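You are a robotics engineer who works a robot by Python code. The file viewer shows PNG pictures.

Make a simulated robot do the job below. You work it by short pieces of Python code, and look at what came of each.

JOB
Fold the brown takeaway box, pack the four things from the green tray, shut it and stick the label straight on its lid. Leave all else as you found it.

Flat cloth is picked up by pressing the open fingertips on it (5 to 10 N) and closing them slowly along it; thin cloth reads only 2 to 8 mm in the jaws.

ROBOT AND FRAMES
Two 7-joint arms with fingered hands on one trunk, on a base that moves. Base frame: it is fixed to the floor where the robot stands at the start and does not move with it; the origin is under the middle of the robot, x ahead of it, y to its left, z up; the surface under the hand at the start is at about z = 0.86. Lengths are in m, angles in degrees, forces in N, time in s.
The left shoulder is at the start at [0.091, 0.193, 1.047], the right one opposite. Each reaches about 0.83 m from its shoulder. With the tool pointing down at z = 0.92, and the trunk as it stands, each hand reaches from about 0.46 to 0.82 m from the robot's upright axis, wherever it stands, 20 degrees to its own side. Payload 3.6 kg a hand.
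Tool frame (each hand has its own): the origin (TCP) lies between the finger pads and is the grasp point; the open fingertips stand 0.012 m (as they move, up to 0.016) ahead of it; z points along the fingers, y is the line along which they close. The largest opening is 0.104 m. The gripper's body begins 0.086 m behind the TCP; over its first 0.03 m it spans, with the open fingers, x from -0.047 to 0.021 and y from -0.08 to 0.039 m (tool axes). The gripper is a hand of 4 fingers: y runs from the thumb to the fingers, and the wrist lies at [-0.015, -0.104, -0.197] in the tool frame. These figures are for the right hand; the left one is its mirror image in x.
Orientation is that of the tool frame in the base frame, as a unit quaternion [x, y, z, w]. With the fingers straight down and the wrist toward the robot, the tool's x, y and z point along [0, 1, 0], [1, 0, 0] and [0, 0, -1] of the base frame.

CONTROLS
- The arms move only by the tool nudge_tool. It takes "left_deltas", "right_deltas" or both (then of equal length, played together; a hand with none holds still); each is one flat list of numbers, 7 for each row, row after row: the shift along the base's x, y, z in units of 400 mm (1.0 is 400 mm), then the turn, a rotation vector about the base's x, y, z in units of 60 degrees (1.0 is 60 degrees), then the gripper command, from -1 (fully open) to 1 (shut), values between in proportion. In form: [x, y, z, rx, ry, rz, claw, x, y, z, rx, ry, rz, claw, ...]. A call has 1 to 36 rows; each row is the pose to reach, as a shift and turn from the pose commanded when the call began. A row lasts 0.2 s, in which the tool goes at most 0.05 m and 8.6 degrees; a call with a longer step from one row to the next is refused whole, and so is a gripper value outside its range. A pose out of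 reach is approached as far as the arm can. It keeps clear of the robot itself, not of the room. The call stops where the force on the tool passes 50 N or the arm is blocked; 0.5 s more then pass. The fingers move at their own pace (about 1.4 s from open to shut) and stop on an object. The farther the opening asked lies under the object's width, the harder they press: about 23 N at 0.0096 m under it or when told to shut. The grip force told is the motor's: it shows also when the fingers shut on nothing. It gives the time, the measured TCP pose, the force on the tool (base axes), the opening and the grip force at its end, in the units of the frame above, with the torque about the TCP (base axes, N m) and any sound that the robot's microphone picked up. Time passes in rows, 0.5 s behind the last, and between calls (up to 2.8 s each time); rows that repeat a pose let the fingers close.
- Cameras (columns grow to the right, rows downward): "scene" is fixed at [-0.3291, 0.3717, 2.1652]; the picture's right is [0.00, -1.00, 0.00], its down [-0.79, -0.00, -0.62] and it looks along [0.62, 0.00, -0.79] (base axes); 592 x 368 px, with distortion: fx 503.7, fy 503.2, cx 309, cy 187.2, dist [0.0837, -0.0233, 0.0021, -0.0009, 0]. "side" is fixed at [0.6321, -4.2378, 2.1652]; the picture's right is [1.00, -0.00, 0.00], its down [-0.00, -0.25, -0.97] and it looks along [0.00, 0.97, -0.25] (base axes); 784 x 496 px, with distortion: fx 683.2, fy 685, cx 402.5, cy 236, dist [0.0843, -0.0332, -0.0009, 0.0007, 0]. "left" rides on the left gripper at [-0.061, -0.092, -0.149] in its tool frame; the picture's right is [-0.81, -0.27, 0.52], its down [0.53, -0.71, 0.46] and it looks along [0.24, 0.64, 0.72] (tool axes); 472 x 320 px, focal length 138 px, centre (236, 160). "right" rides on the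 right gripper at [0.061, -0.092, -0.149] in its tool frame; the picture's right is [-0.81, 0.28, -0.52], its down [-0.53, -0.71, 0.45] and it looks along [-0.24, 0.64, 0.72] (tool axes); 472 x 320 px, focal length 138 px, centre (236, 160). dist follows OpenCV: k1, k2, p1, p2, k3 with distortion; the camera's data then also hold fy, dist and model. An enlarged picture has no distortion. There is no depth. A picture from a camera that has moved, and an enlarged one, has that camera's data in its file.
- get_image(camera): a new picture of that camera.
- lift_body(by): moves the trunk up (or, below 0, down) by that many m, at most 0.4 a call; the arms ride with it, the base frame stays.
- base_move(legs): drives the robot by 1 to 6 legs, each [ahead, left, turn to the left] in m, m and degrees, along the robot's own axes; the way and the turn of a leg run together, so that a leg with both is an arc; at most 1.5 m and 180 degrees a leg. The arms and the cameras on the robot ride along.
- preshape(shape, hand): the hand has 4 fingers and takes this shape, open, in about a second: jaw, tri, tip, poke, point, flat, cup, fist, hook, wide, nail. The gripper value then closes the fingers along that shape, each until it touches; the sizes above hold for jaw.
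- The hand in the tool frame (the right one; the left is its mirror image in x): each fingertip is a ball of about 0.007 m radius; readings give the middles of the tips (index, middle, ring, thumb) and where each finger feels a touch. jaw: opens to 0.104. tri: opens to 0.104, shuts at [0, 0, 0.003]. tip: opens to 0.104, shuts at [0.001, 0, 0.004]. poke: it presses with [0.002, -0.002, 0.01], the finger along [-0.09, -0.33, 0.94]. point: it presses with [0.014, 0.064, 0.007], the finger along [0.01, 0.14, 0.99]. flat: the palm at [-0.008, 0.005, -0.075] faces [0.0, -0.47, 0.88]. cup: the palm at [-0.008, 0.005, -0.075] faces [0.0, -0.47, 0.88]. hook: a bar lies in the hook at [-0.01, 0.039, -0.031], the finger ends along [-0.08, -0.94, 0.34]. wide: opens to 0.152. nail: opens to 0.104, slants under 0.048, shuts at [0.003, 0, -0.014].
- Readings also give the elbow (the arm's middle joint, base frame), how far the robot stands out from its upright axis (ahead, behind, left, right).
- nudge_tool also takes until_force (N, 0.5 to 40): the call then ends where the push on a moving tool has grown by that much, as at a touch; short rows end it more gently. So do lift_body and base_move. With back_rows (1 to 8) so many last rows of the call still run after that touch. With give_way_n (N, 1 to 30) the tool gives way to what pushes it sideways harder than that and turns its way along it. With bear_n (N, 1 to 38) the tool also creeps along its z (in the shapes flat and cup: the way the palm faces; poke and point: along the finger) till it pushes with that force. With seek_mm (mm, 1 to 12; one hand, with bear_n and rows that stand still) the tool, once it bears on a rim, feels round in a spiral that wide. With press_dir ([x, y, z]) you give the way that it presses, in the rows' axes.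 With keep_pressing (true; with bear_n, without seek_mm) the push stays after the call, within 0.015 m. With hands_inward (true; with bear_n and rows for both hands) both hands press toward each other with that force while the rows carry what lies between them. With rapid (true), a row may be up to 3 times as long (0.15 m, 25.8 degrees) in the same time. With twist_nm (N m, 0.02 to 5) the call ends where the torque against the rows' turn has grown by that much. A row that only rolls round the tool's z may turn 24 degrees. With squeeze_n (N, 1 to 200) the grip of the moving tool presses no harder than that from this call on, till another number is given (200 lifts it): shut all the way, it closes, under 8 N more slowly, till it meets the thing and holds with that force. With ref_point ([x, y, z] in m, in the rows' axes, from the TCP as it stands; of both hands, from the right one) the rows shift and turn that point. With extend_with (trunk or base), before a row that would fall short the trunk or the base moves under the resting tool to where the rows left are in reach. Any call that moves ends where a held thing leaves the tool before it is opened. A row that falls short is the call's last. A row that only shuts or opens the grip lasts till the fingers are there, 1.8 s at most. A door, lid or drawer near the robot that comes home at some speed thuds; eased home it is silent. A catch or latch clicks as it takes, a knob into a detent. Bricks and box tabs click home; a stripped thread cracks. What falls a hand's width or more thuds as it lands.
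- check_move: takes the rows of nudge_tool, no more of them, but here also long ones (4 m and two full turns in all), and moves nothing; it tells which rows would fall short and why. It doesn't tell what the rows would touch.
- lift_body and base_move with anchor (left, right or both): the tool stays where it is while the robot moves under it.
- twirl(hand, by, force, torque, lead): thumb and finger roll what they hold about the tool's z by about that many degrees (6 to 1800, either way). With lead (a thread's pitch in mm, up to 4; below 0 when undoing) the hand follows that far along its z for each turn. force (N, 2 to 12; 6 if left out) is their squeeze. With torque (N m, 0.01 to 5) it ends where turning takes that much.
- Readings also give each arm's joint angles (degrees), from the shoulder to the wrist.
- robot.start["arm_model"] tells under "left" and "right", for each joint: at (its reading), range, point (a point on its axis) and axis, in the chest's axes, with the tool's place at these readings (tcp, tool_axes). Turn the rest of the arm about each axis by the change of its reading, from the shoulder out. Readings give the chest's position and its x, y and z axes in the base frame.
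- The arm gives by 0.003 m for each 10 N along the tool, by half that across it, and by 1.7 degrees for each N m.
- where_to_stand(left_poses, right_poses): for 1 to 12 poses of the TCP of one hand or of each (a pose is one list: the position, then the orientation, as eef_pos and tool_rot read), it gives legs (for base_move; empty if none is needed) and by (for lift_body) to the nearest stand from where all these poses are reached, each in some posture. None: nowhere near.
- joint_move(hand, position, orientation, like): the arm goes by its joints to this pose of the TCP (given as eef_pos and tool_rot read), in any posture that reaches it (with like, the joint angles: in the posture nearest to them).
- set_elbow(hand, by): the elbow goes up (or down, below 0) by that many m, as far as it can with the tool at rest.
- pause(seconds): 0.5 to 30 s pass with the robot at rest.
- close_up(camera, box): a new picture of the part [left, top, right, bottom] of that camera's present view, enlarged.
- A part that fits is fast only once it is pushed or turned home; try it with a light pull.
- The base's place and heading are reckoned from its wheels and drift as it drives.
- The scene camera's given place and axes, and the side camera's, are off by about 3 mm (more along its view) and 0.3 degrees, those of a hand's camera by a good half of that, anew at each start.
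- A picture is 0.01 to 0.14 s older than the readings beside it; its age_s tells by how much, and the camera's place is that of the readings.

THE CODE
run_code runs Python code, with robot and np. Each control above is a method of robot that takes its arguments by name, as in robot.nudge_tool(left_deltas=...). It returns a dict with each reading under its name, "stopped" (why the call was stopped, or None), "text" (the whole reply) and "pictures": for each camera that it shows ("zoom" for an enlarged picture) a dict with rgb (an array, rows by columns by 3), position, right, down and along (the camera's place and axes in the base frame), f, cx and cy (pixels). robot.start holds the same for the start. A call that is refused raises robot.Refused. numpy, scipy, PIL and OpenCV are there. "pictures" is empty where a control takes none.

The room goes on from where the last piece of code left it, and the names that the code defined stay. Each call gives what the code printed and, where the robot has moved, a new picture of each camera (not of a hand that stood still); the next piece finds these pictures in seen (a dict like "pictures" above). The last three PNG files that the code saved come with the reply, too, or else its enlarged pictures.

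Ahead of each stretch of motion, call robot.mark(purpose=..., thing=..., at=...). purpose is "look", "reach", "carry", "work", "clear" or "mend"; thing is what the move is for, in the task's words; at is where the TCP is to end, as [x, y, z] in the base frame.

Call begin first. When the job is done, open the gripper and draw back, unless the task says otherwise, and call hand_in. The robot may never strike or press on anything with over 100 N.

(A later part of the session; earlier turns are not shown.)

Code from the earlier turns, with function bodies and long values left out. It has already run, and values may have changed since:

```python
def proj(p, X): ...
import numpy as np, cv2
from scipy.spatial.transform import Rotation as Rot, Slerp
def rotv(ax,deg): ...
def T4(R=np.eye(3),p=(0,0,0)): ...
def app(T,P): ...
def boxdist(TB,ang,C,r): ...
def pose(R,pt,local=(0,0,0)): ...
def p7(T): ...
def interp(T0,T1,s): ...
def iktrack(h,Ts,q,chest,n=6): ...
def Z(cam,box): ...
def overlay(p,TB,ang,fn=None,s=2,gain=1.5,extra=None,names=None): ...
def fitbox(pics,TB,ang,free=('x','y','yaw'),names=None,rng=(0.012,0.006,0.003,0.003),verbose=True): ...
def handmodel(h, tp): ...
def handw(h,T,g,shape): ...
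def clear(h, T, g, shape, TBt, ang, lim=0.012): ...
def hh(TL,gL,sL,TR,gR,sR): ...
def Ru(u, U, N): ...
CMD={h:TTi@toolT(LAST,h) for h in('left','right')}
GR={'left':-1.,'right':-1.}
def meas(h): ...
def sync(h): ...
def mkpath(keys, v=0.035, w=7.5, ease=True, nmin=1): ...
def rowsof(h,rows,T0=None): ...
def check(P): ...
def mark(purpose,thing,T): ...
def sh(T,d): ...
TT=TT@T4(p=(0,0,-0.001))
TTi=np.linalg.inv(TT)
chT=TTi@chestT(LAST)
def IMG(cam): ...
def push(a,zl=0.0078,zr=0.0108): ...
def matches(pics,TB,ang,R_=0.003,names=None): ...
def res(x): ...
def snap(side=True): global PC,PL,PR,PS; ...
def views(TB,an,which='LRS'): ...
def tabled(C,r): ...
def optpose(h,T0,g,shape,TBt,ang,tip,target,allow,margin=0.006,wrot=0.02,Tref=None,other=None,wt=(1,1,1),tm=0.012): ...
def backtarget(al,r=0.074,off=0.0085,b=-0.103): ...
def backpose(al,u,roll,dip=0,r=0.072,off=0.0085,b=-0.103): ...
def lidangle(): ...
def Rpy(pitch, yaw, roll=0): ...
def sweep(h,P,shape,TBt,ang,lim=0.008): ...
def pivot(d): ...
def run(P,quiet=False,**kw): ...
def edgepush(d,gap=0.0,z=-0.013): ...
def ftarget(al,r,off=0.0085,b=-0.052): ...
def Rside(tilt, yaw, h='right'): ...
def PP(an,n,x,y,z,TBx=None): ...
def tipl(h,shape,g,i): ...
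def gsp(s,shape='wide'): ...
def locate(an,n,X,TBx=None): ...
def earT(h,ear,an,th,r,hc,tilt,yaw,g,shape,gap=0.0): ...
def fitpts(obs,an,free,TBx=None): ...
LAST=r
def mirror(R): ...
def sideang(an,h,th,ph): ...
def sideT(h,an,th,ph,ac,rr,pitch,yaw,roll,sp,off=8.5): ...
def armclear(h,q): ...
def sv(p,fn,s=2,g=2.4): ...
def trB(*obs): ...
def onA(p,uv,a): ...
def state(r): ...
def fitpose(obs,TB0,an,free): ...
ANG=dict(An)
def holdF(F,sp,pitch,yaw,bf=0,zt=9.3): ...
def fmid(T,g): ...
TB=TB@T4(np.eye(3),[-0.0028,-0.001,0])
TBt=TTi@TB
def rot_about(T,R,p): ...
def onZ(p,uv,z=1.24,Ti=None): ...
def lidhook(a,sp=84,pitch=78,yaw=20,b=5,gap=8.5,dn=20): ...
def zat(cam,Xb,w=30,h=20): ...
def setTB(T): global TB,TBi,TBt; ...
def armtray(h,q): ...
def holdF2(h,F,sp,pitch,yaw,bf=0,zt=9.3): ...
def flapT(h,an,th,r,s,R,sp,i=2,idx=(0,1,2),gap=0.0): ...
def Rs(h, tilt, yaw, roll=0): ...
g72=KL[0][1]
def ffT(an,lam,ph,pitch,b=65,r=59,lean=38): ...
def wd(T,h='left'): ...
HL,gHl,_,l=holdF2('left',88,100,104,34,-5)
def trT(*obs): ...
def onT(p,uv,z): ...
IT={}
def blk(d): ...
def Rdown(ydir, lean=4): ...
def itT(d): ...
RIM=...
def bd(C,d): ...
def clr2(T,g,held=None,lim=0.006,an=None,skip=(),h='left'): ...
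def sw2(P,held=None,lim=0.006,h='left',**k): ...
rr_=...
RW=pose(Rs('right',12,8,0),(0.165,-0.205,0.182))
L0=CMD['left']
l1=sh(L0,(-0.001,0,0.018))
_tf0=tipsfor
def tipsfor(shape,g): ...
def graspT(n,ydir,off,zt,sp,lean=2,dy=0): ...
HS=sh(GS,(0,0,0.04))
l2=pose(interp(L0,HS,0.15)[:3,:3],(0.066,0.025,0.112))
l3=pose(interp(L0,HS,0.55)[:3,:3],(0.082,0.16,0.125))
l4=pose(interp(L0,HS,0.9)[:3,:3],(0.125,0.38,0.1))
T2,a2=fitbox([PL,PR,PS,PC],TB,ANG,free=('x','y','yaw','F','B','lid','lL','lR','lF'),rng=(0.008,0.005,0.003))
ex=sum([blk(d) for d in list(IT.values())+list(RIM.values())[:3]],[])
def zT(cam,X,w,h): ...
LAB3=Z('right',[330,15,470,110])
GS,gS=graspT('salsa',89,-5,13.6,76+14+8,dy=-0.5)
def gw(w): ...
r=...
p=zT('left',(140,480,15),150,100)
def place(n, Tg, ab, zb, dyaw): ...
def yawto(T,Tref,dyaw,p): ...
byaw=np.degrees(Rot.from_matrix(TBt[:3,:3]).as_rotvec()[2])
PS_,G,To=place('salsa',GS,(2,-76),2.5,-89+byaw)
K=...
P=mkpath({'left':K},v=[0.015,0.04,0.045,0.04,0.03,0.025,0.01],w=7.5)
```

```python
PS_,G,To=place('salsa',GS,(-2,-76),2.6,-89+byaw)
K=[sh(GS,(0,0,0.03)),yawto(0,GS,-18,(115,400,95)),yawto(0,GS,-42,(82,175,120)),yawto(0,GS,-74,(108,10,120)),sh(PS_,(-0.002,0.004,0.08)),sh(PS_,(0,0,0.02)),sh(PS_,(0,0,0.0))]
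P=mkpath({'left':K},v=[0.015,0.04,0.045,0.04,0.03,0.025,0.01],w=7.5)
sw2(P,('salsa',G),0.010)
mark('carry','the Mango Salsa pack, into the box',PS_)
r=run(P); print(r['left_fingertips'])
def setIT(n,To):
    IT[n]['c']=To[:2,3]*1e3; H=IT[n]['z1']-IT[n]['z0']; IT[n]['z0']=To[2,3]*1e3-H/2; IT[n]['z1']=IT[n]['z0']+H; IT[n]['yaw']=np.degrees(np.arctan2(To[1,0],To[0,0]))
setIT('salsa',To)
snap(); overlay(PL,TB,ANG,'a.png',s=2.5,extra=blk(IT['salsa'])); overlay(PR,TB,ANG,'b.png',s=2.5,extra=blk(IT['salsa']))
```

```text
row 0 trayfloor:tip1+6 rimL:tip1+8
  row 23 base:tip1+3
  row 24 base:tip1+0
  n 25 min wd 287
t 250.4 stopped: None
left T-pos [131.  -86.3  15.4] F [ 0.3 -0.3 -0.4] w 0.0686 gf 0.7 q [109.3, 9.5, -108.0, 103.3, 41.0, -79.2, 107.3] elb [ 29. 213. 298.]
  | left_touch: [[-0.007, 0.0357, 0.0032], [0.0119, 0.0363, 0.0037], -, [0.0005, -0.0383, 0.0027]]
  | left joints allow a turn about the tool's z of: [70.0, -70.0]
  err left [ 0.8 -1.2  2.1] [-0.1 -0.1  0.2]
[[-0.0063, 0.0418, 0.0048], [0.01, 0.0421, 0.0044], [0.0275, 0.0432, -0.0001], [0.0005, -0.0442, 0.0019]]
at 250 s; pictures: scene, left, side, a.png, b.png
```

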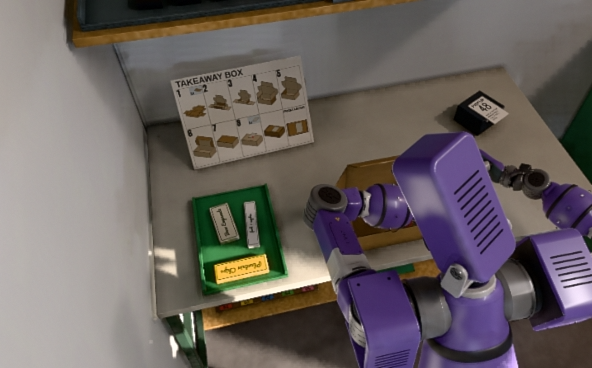

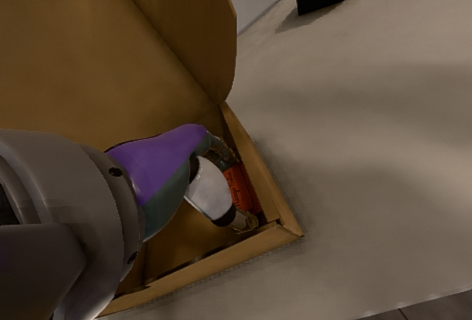

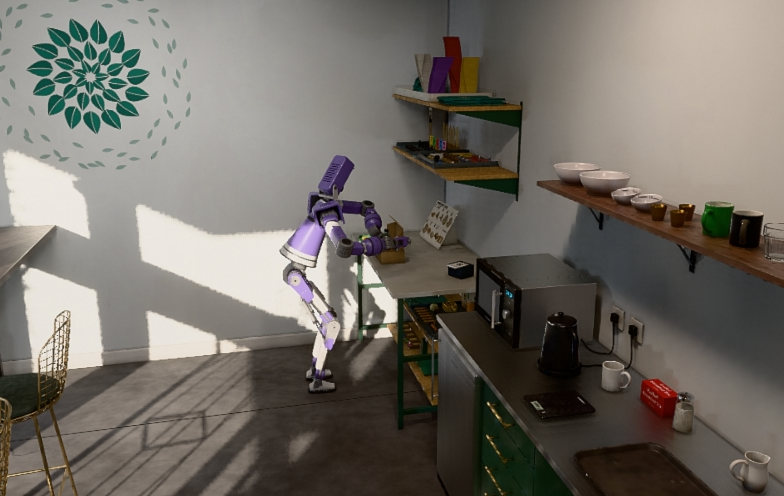

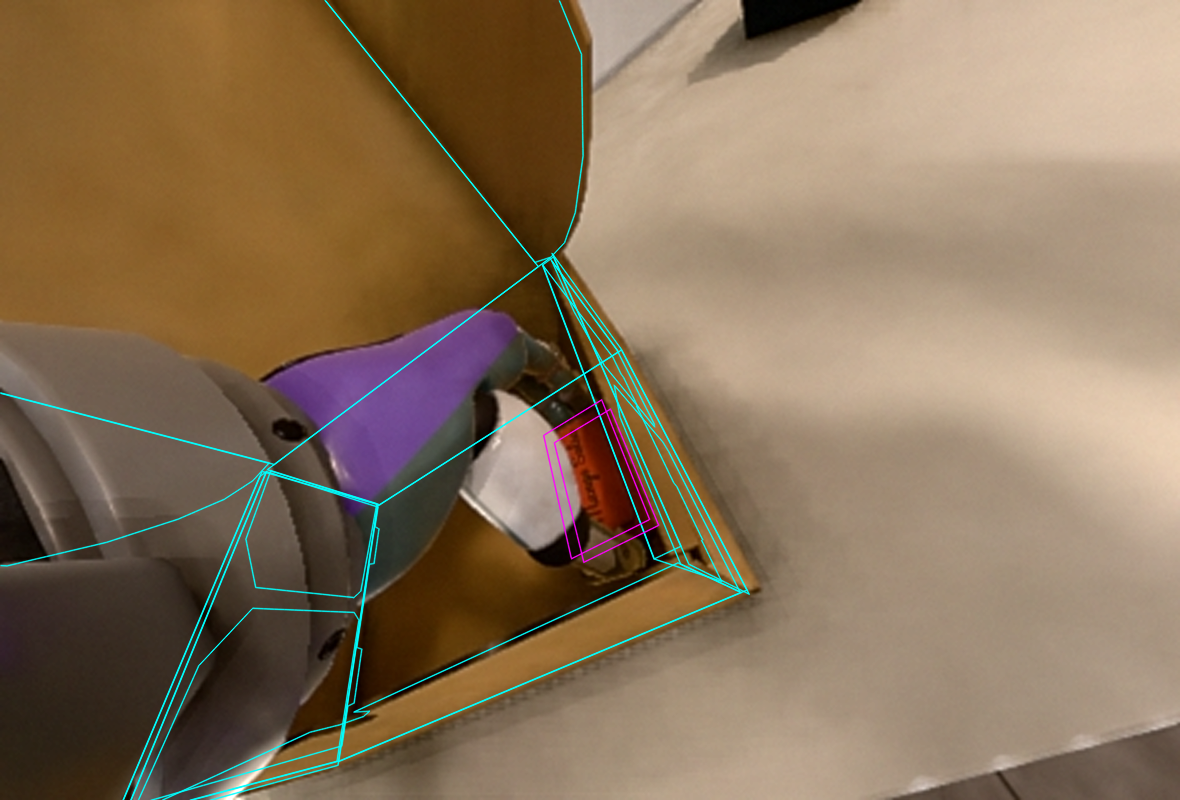

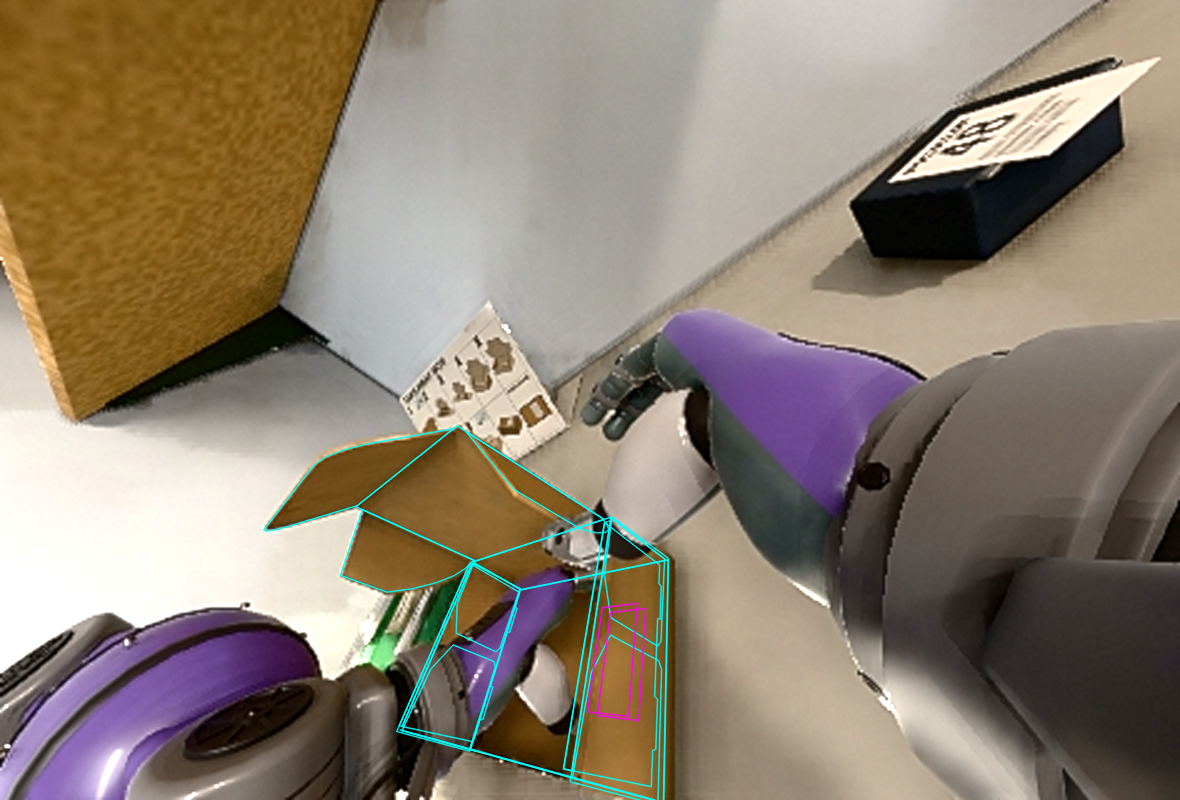

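```python
for n in('emp','fork','chips'): IT[n]['z0']=6.8
IT['salsa']['L']=73
GE,gE=graspT('emp',97.9,-5,14.5,57+14+11); HE=sh(GE,(0,0,0.035)); print((GE[:3,3]*1e3).round(1),clr2(GE,gE))
L0=CMD['left']; gO=gsp(73+14+8,'jaw')
K=[(sh(L0,(0,0,-0.001)),gO),(sh(L0,(-0.001,0.002,0.03)),gO),(yawto(0,L0,5,(124,-70,102)),gO),(yawto(0,L0,28,(100,40,122)),gE),(yawto(0,L0,58,(92,185,120)),gE),(yawto(0,L0,88,(190,385,100)),gE),(HE,gE)]
P=mkpath({'left':K},v=[0.005,0.025,0.04,0.045,0.045,0.045,0.035],w=8); P['left']=[K[0]]+P['left']
sw2(P,None,0.010); check(P)
tr=iktrack('left',[T for T,g in P['left']],np.array(LAST['left_joint angles'],float),chT,n=2)
def armbox(q,an=None,h='left'):
    C,rad=armclear(h,q); return int(min(d.min() for d in boxdist(TBt,ANG if an is None else an,C,rad).values())*1e3)
print([armbox(q) for q,e,p in tr])
```

```text
[244.3 468.8  18.4] trayfloor:tip1+1 emp:tht+5
  row 0 base:tip1-1 salsa:tht+3
  row 1 base:tip1-1 salsa:tip0+3
  row 2 salsa:tip1+6
  n 21 min wd 311
21 rows: ['every row is in reach']
[62, 62, 59, 57, 65, 73, 83, 95, 104, 110, 116, 126, 136, 144, 144, 145, 151, 158, 164, 169, 168]
at 250 s; pictures: scene, side
```

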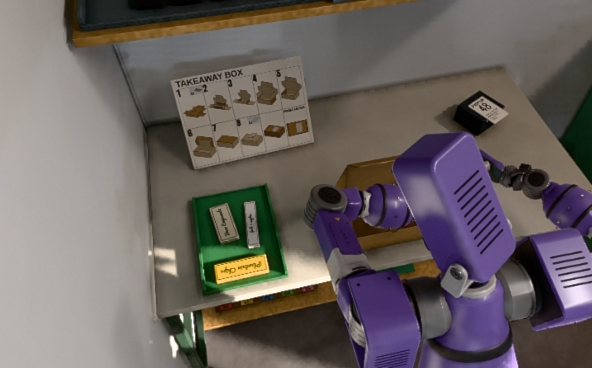

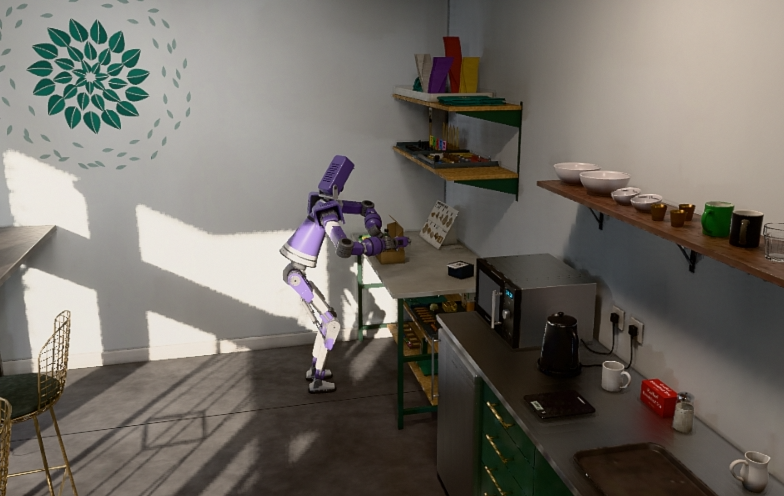

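```python
def after_grip(h,g,keys,**kw):
    g0=GR[h]; GR[h]=g; P=mkpath({h:keys},**kw); GR[h]=g0
    return {h:[(CMD[h],g)]+P[h]}
K=K[1:]+[(sh(GE,(0,0,0.01)),gE),(GE,gE)]
P=after_grip('left',gO,K,v=[0.02,0.04,0.045,0.045,0.045,0.035,0.02,0.008],w=8)
n1=4
mark('clear','the Mango Salsa pack',P['left'][n1][0]); 
mark('reach','the Bean Empanada pack',GE)
r=run(P)
if not r['stopped'] and np.linalg.norm(r['left_wrist_force'])<5:
    r=run({'left':[(GE,1.0)]},squeeze_n=10); print(r['left_fingertips'])
PL=IMG('left'); overlay(PL,None,None,'a.png',s=2.4,gain=1.2,extra=sum([blk(d) for d in IT.values()],[]))
PC=Z('scene',[300,150,440,260]); overlay(PC,TB,ANG,'b.png',s=2,extra=blk(IT['salsa']))
```

```text
t 256.3 stopped: None
left T-pos [245.1 470.6  20. ] F [-0.6  0.2  0.4] w 0.0686 gf 0.1 q [112.5, 42.4, -114.6, 54.1, 67.7, -81.2, 118.9] elb [-33. 381. 317.]
  | left joints allow a turn about the tool's z of: [90.0, -20.0]
  err left [0.7 1.8 1.6] [ 0.  -0.3 -0. ]
t 257.2 stopped: None
left T-pos [245.1 470.5  20.2] F [-0.   0.4 -0.1] w 0.0572 gf 2.9 q [112.5, 42.4, -114.6, 54.3, 67.6, -81.2, 119.0] elb [-31. 380. 315.]
  | left_mean force: [-0.24, 0.19, 0.07]
  | left_touch: [[-0.0061, 0.0268, 0.0039], -, [0.0276, 0.0257, 0.0], [0.0003, -0.0312, 0.0032]]
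  | right_mean force: [0.11, -0.14, 0.04]
  | left joints allow a turn about the tool's z of: [90.0, -20.0]
  err left [0.8 1.6 1.8] [-0.1 -0.1 -0.2]
[[-0.0054, 0.0336, 0.0033], [0.0106, 0.0331, 0.0044], [0.0278, 0.0322, 0.0007], [-0.0001, -0.0378, 0.002]]
at 257 s; pictures: scene, left, side, a.png, b.png
```

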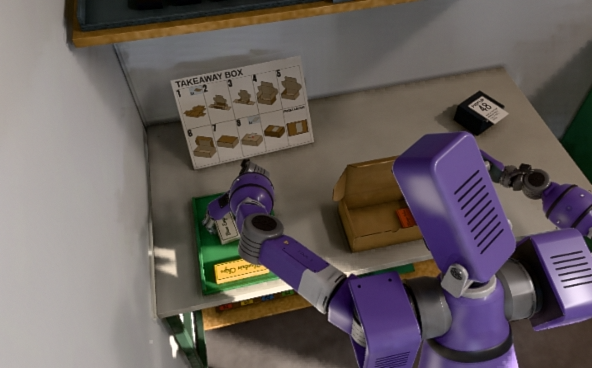

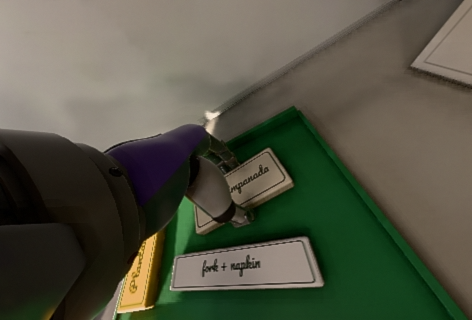

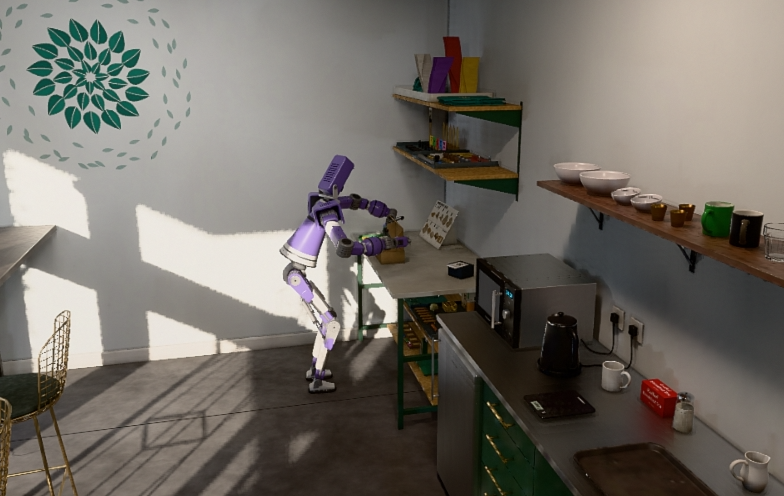

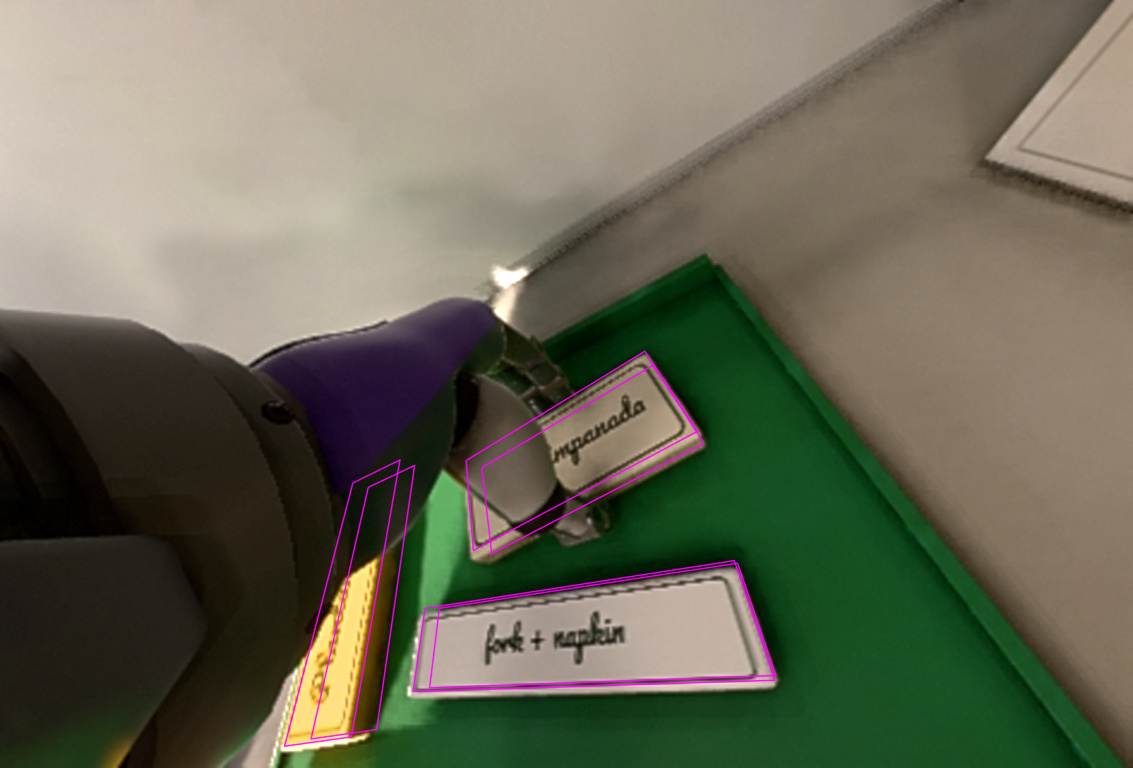

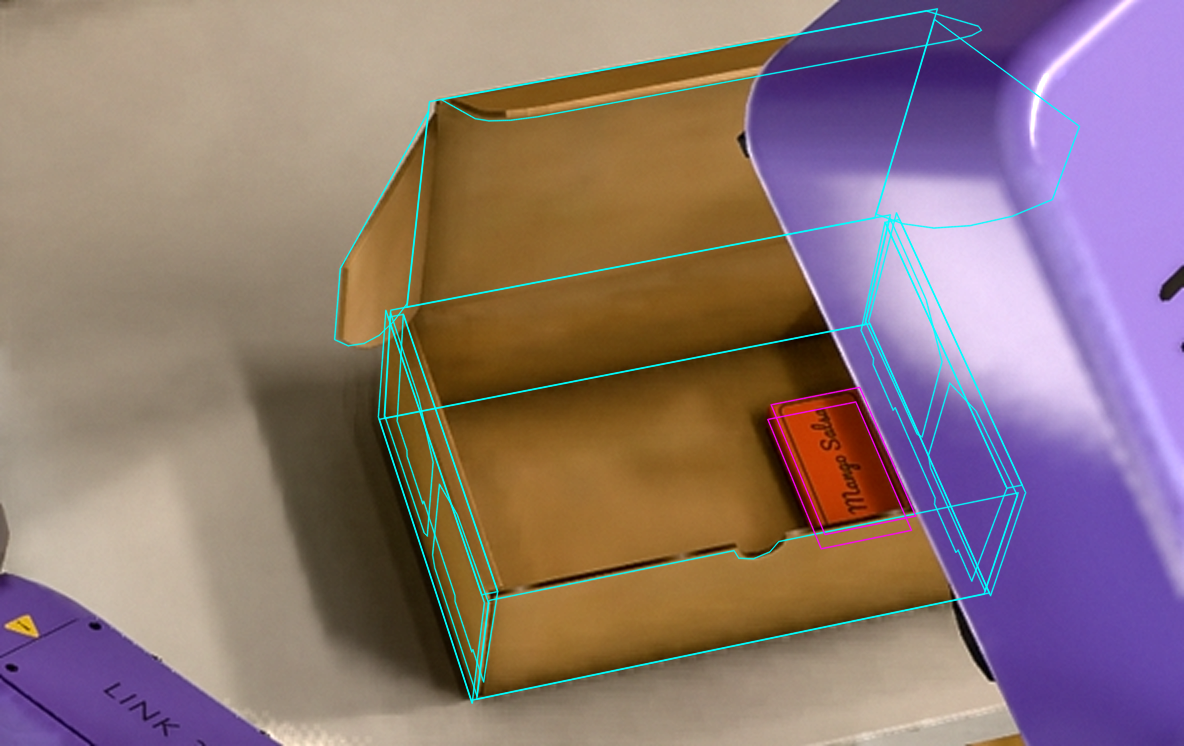

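```python
gI=gsp(71,'jaw'); Gm=meas('left'); Gm=T4(GE[:3,:3],Gm[:3,3])
IT['emp']['c']=IT['emp']['c']+[0.5,-0.8]
PE,G,To=place('emp',Gm,(-2,22),2.0,-97.9+byaw)
K=[sh(GE,(0,0,0.03)),yawto(0,GE,-18,(170,385,90)),yawto(0,GE,-50,(84,200,118)),yawto(0,GE,-80,(104,70,120)),sh(PE,(-0.003,0.003,0.082)),sh(PE,(0,0,0.02)),PE]
P=mkpath({'left':K},v=[0.015,0.04,0.045,0.04,0.03,0.025,0.01],w=7.5)
sw2({'left':[(T,gI) for T,g in P['left']]},('emp',G),0.012); print(clr2(PE,gE,('emp',G),0.012))
tr=iktrack('left',[T for T,g in P['left']],np.array(LAST['left_joint angles'],float),chT,n=2); print(min(armbox(q) for q,e,p in tr))
check(P)
```

```text
row 0 trayfloor:ITEM+5
  row 20 salsa:ITEM+10 base:ITEM+12
  row 21 base:ITEM+2 salsa:ITEM+10
  row 22 base:ITEM+0 salsa:ITEM+10
  n 23 min wd 284
base:ITEM+0 salsa:ITEM+10 B:prox+11
74
23 rows: ['every row is in reach']
at 257 s; pictures: scene, side
```

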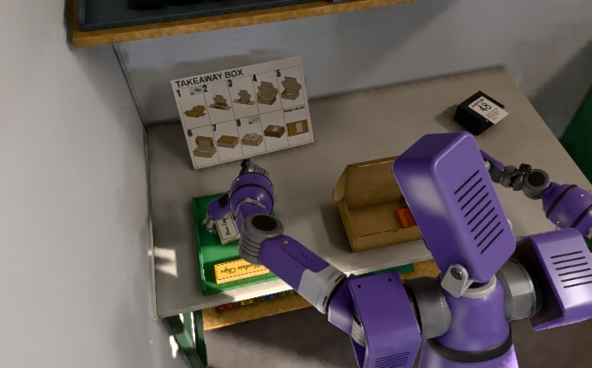

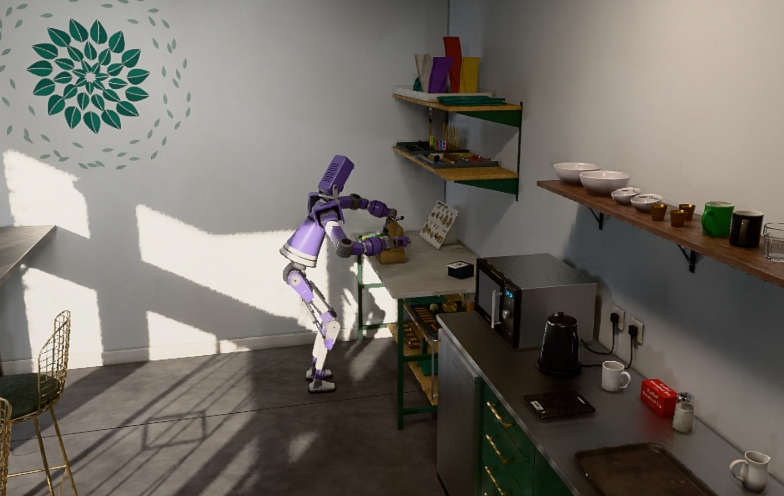

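```python
mark('carry','the Bean Empanada pack, into the box',PE)
r=run(P); print(r['left_fingertips'])
ok=(not r['stopped']) and r['left_gripper_force']>5 and r['left_grip_width']>0.05
if ok:
    setIT('emp',To); IT['emp']['z0']=2.3; IT['emp']['z1']=17.8
    GC,gC=graspT('chips',0,5,14.8,55+14+10,dy=2.5); HC=sh(GC,(0,0,0.03)); print((GC[:3,3]*1e3).round(1),clr2(GC,gC))
    L0=CMD['left']
    K=[(sh(L0,(0,0,0.03)),gE),(yawto(0,L0,4,(122,25,104)),gE),(yawto(0,L0,16,(96,110,122)),gC),(yawto(0,L0,18,(84,215,118)),gC),(yawto(0,L0,5,(76,390,85)),gC),(HC,gC)]
    P=after_grip('left',gE,K,v=[0.02,0.04,0.045,0.045,0.045,0.03],w=8)
    sw2(P,None,0.010); check(P)
PL=IMG('left'); overlay(PL,TB,ANG,'a.png',s=2.4,gain=1.5,extra=sum([blk(d) for d in IT.values()],[]))
```

```text
t 262.3 stopped: None
left T-pos [133.   11.3  15.1] F [ 0.1  0.2 -0.4] w 0.0515 gf 9.9 q [116.0, 25.1, -116.9, 115.5, 38.1, -71.2, 109.4] elb [ 15. 296. 333.]
  | left_touch: [[-0.0057, 0.0261, 0.004], [0.0109, 0.0269, 0.0038], [0.0266, 0.0254, -0.0008], [0.0003, -0.0308, 0.0037]]
  | left joints allow a turn about the tool's z of: [60.0, -100.0]
  err left [-0.5 -1.  -0.3] [-0.3  0.1  0.1]
[[-0.006, 0.0323, 0.0043], [0.0106, 0.0323, 0.0043], [0.0275, 0.0329, 0.0002], [-0.0001, -0.0364, 0.0026]]
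[ 75.2 444.8  18.7] rimF:tht+0 trayfloor:tip1+1 chips:tht+3
  row 0 base:tip1+3 emp:tht+3
  row 1 emp:tht+3 base:tip1+10
  row 6 lL:prox+3
  n 16 min wd 259
16 rows: ['every row is in reach']
at 262 s; pictures: scene, left, side, a.png
```

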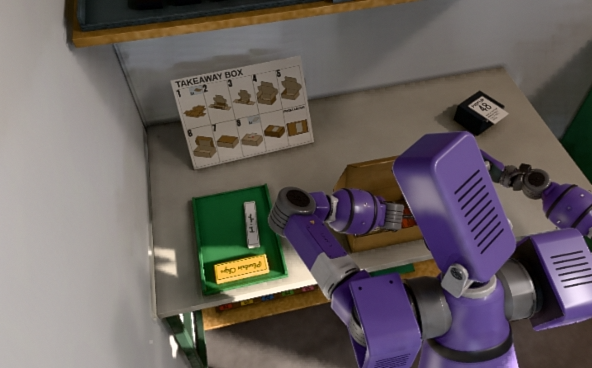

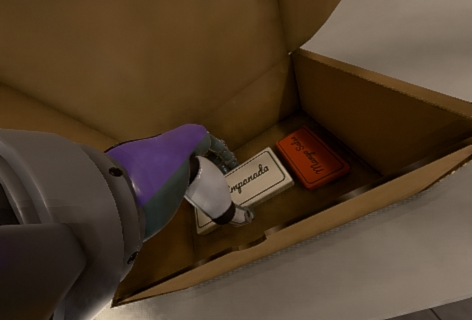

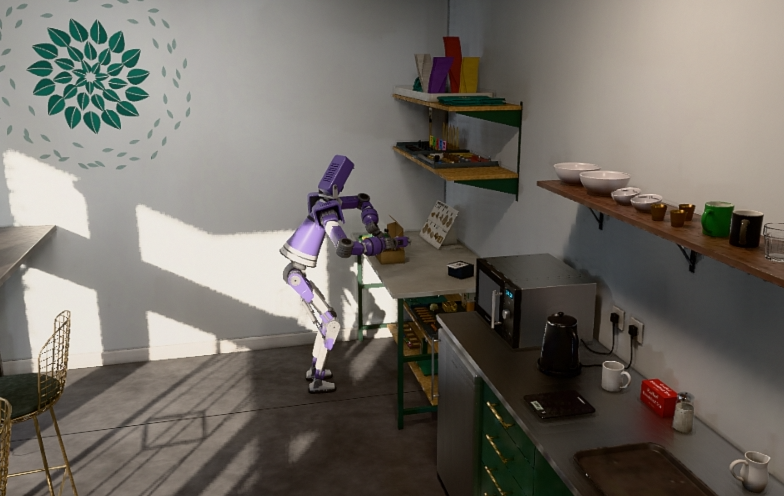

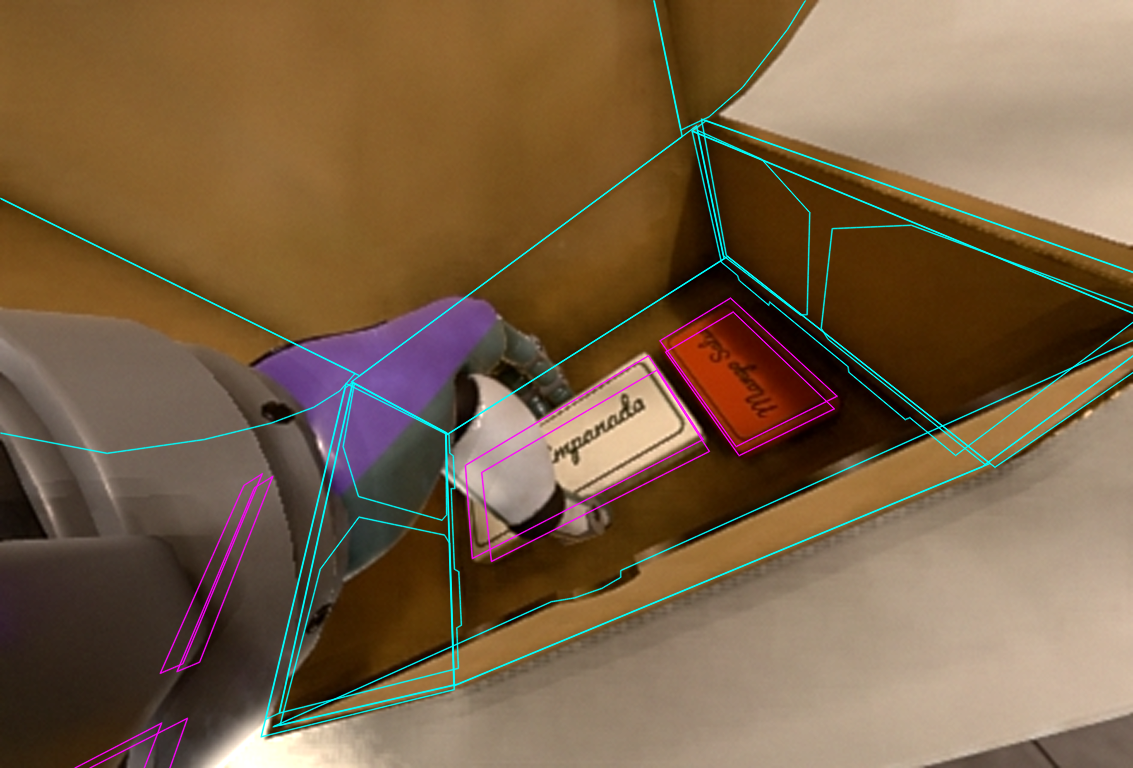

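```python
GC,gC=graspT('chips',0,-5,14.8,55+14+10,dy=2.5); HC=sh(GC,(0,0,0.028))
K=[(sh(L0,(0,0,0.03)),gE),(yawto(0,L0,5,(120,22,104)),gE),(yawto(0,L0,22,(84,105,122)),gC),(yawto(0,L0,26,(76,215,116)),gC),(yawto(0,L0,8,(75,380,82)),gC),(HC,gC)]
P=after_grip('left',gE,K,v=[0.02,0.04,0.045,0.045,0.045,0.03],w=8)
sw2(P,None,0.010)
rr=robot.check_move(left_deltas=rowsof('left',P['left']))
if 'every row' in rr['text']:
    mark('reach','the Plantain Chips pack',GC)
    r=run(P)
    ex=sum([blk(d) for d in list(IT.values())+list(RIM.values())[:3]],[])
    p=zT('left',(50,410,12),170,115); overlay(p,None,None,'a.png',s=2.4,gain=0.95,extra=ex); sv(p,'b.png',2.4,0.95); PCH=p
```

```text
row 0 base:tip1+3 emp:tht+3
  row 1 emp:tht+3 base:tip1+9
  n 17 min wd 253
t 266.9 stopped: None
left T-pos [ 77.8 434.8  44.4] F [ 0.1  0.5 -0.2] w 0.0642 gf 0.0 q [129.1, 100.4, -121.0, 112.9, 68.5, -38.3, 23.0] elb [-305.  502.  322.]
  | left joints allow a turn about the tool's z of: [180.0, -150.0]
  err left [ 2.6 -0.  -2.3] [-0.2  0.   0.2]
at 267 s; pictures: scene, left, side, a.png, b.png
```

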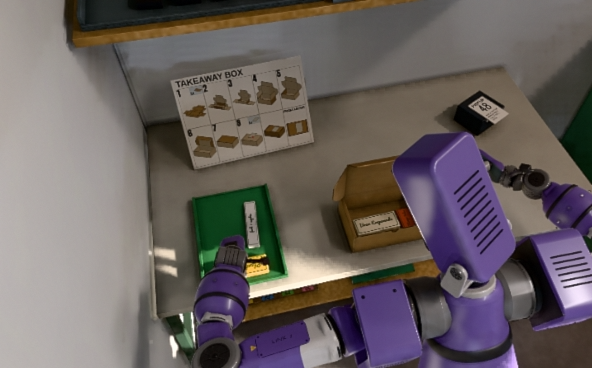

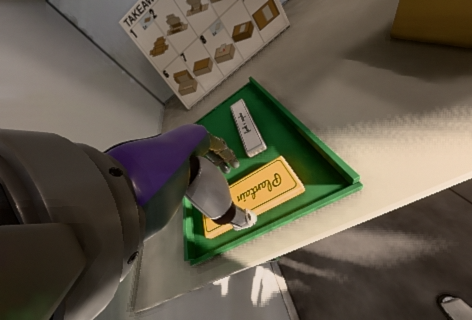

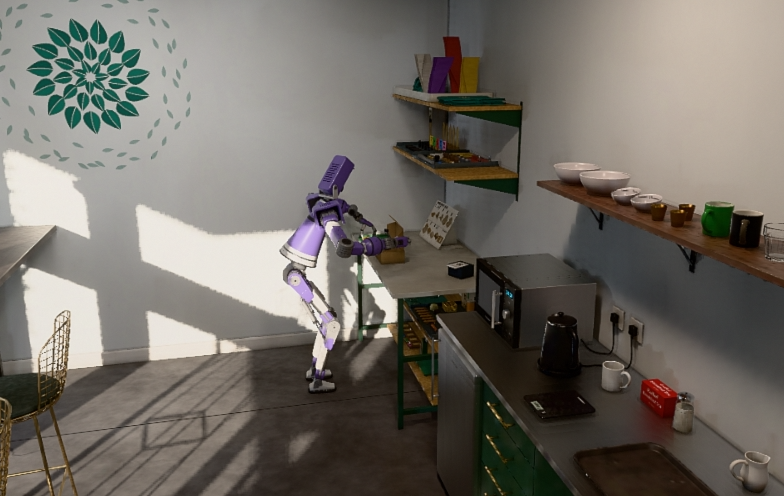

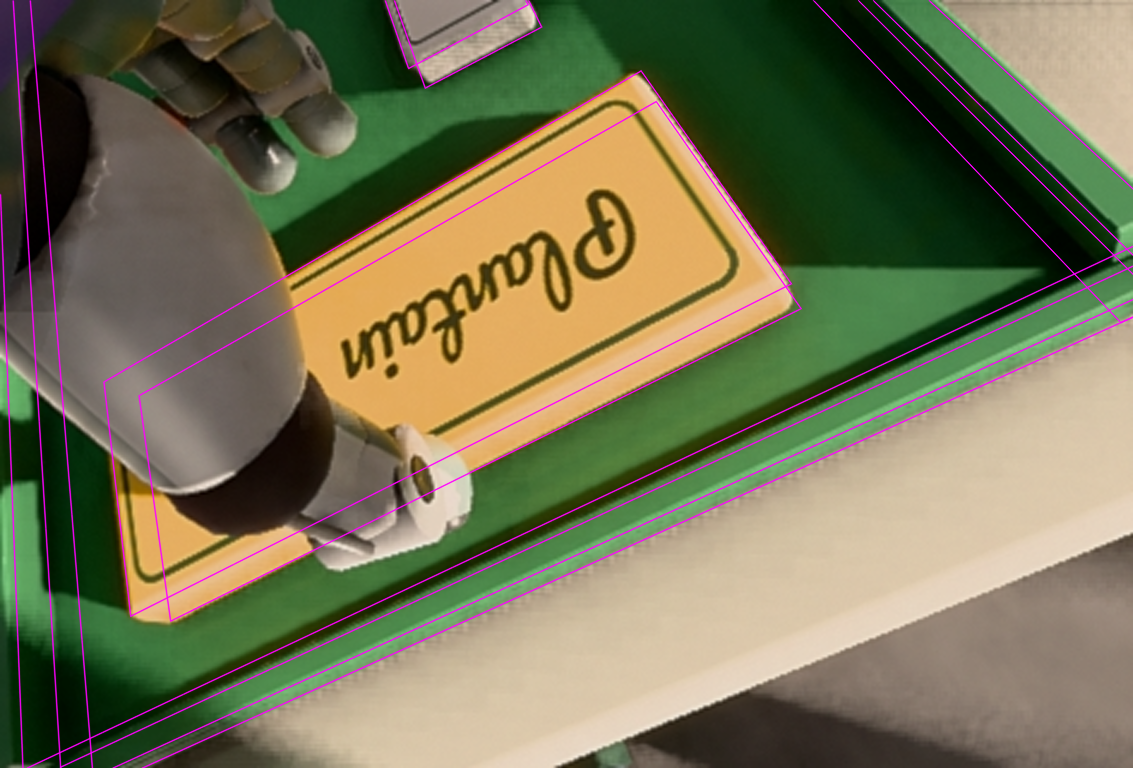

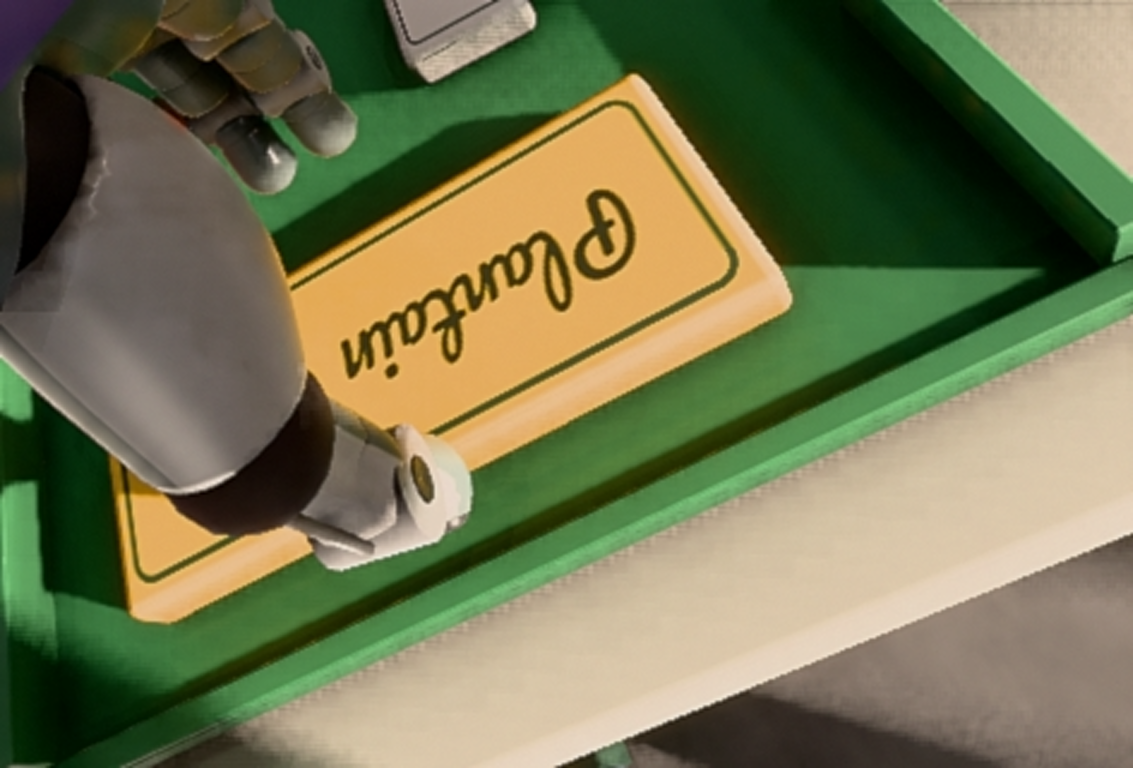

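```python
GC2=sh(GC,(-0.0015,0,0.0008))
P=mkpath({'left':[(sh(GC2,(0,0,0.008)),gC),(GC2,gC)]},v=[0.015,0.006])
r=run(P)
if not r['stopped'] and np.linalg.norm(r['left_wrist_force'])<6:
    r=run({'left':[(GC2,1.0)]},squeeze_n=9); print(r['left_fingertips'])
    Gm=T4(GC2[:3,:3],meas('left')[:3,3]); tp=app(meas('left'),np.array(r['left_fingertips']))*1e3; print(tp.round(1))
    IT['chips']['c'][0]=(tp[3,0]+tp[:2,0].mean())/2
    PCp,G,To=place('chips',Gm,(-2,14),17.6,byaw); gI=gsp(69,'jaw')
    K=[sh(GC2,(0,0,0.03)),yawto(0,GC2,10,(75,375,92)),yawto(0,GC2,26,(76,215,120)),yawto(0,GC2,22,(86,95,124)),sh(PCp,(-0.006,0.004,0.07)),sh(PCp,(0,0,0.018)),PCp]
    P=mkpath({'left':K},v=[0.015,0.04,0.045,0.04,0.03,0.025,0.01],w=7.5)
    sw2({'left':[(T,gI) for T,g in P['left']]},('chips',G),0.012); check(P)
```

```text
t 268.1 stopped: None
left T-pos [ 75.1 435.1  20. ] F [-0.1 -0.6  0.5] w 0.0631 gf 0.1 q [126.7, 98.9, -123.9, 111.8, 64.6, -33.4, 26.7] elb [-301.  503.  320.]
  | left_touch: [-, -, -, [-0.0039, -0.0453, 0.0084]]
  | left joints allow a turn about the tool's z of: [0.0, -150.0]
  err left [1.3 0.2 0.5] [-0.2  0.   0.2]
t 269.0 stopped: None
left T-pos [ 74.9 434.9  19.8] F [ 0.7 -0.7  0.8] w 0.0535 gf 9.3 q [126.7, 98.9, -124.0, 111.8, 64.5, -33.3, 26.7] elb [-301.  503.  320.]
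  | left_mean force: [0.34, -0.27, 1.28]
  | left_touch: [-, [0.013, 0.0291, 0.0091], [0.0269, 0.0261, 0.0007], [-0.0005, -0.0315, 0.0058]]
  | right_mean force: [-0.09, -0.06, -0.14]
  | left joints allow a turn about the tool's z of: [0.0, -150.0]
  err left [1.2 0.1 0.3] [-0.2  0.   0.2]
[[-0.0062, 0.0335, 0.0036], [0.0113, 0.0321, 0.004], [0.0273, 0.0307, 0.0001], [0.0002, -0.0361, 0.0031]]
[[108.5 428.7  17. ]
 [107.  446.2  15.9]
 [105.5 462.3  19.1]
 [ 38.9 434.8  16.1]]
  row 0 trayfloor:ITEM+5 rimF:tht+7
  row 18 emp:ITEM+11
  row 19 emp:ITEM+2 salsa:ITEM+6
  row 20 emp:ITEM+0 salsa:ITEM+3
  n 21 min wd 253
21 rows: ['every row is in reach']
at 269 s; pictures: scene, left, side
```

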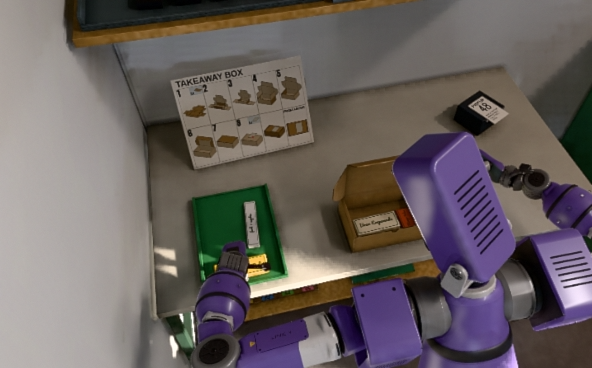

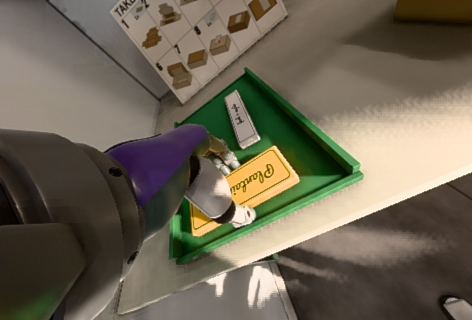

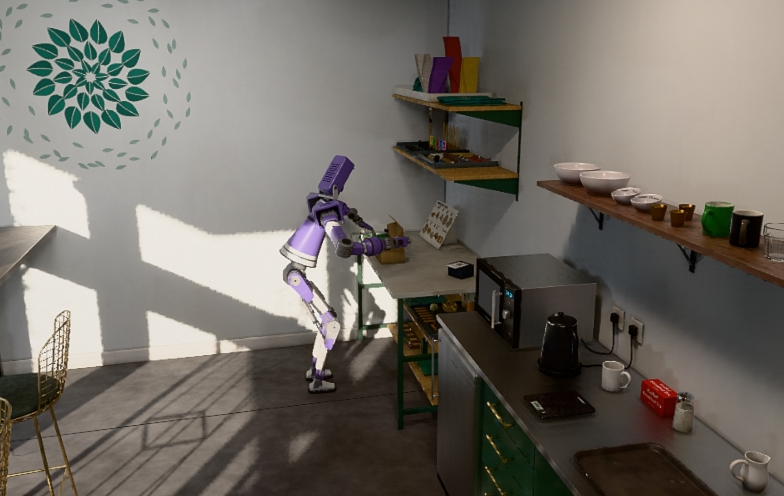

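```python
mark('carry','the Plantain Chips pack, into the box',PCp)
r=run(P); print(r['left_fingertips'])
setIT('chips',To)
PL=IMG('left'); overlay(PL,TB,ANG,'a.png',s=2.4,gain=1.5,extra=sum([blk(IT[n]) for n in('chips','emp','salsa')],[]))
GF,gFk=graspT('fork',85.2,-5,15.2,34+14+12); print((GF[:3,3]*1e3).round(1),clr2(GF,gFk))
overlay(PCH,None,None,'b.png',s=2,gain=0.95,extra=blk(IT['fork']))
```

```text
t 273.5 stopped: None
left T-pos [132.3   3.7  30.9] F [-0.1  0.6  2.7] w 0.0494 gf 9.1 q [115.8, 25.3, -112.5, 116.6, 40.2, -74.8, 106.8] elb [ 15. 297. 329.]
  | left_touch: [[-0.0059, 0.027, 0.0036], [0.0112, 0.0259, 0.0044], [0.0275, 0.0259, -0.0004], [-0.0002, -0.0281, 0.0029]]
  | left joints allow a turn about the tool's z of: [60.0, -100.0]
  err left [-0.4 -1.2  0.3] [-0.2 -0.   0.2]
[[-0.0061, 0.0318, 0.0043], [0.0113, 0.0321, 0.004], [0.0283, 0.0317, -0.0008], [0.0002, -0.034, 0.003]]
[223.8 387.   19.1] trayfloor:tip1+1 fork:tip0+6
at 274 s; pictures: scene, left, side, a.png, b.png
```

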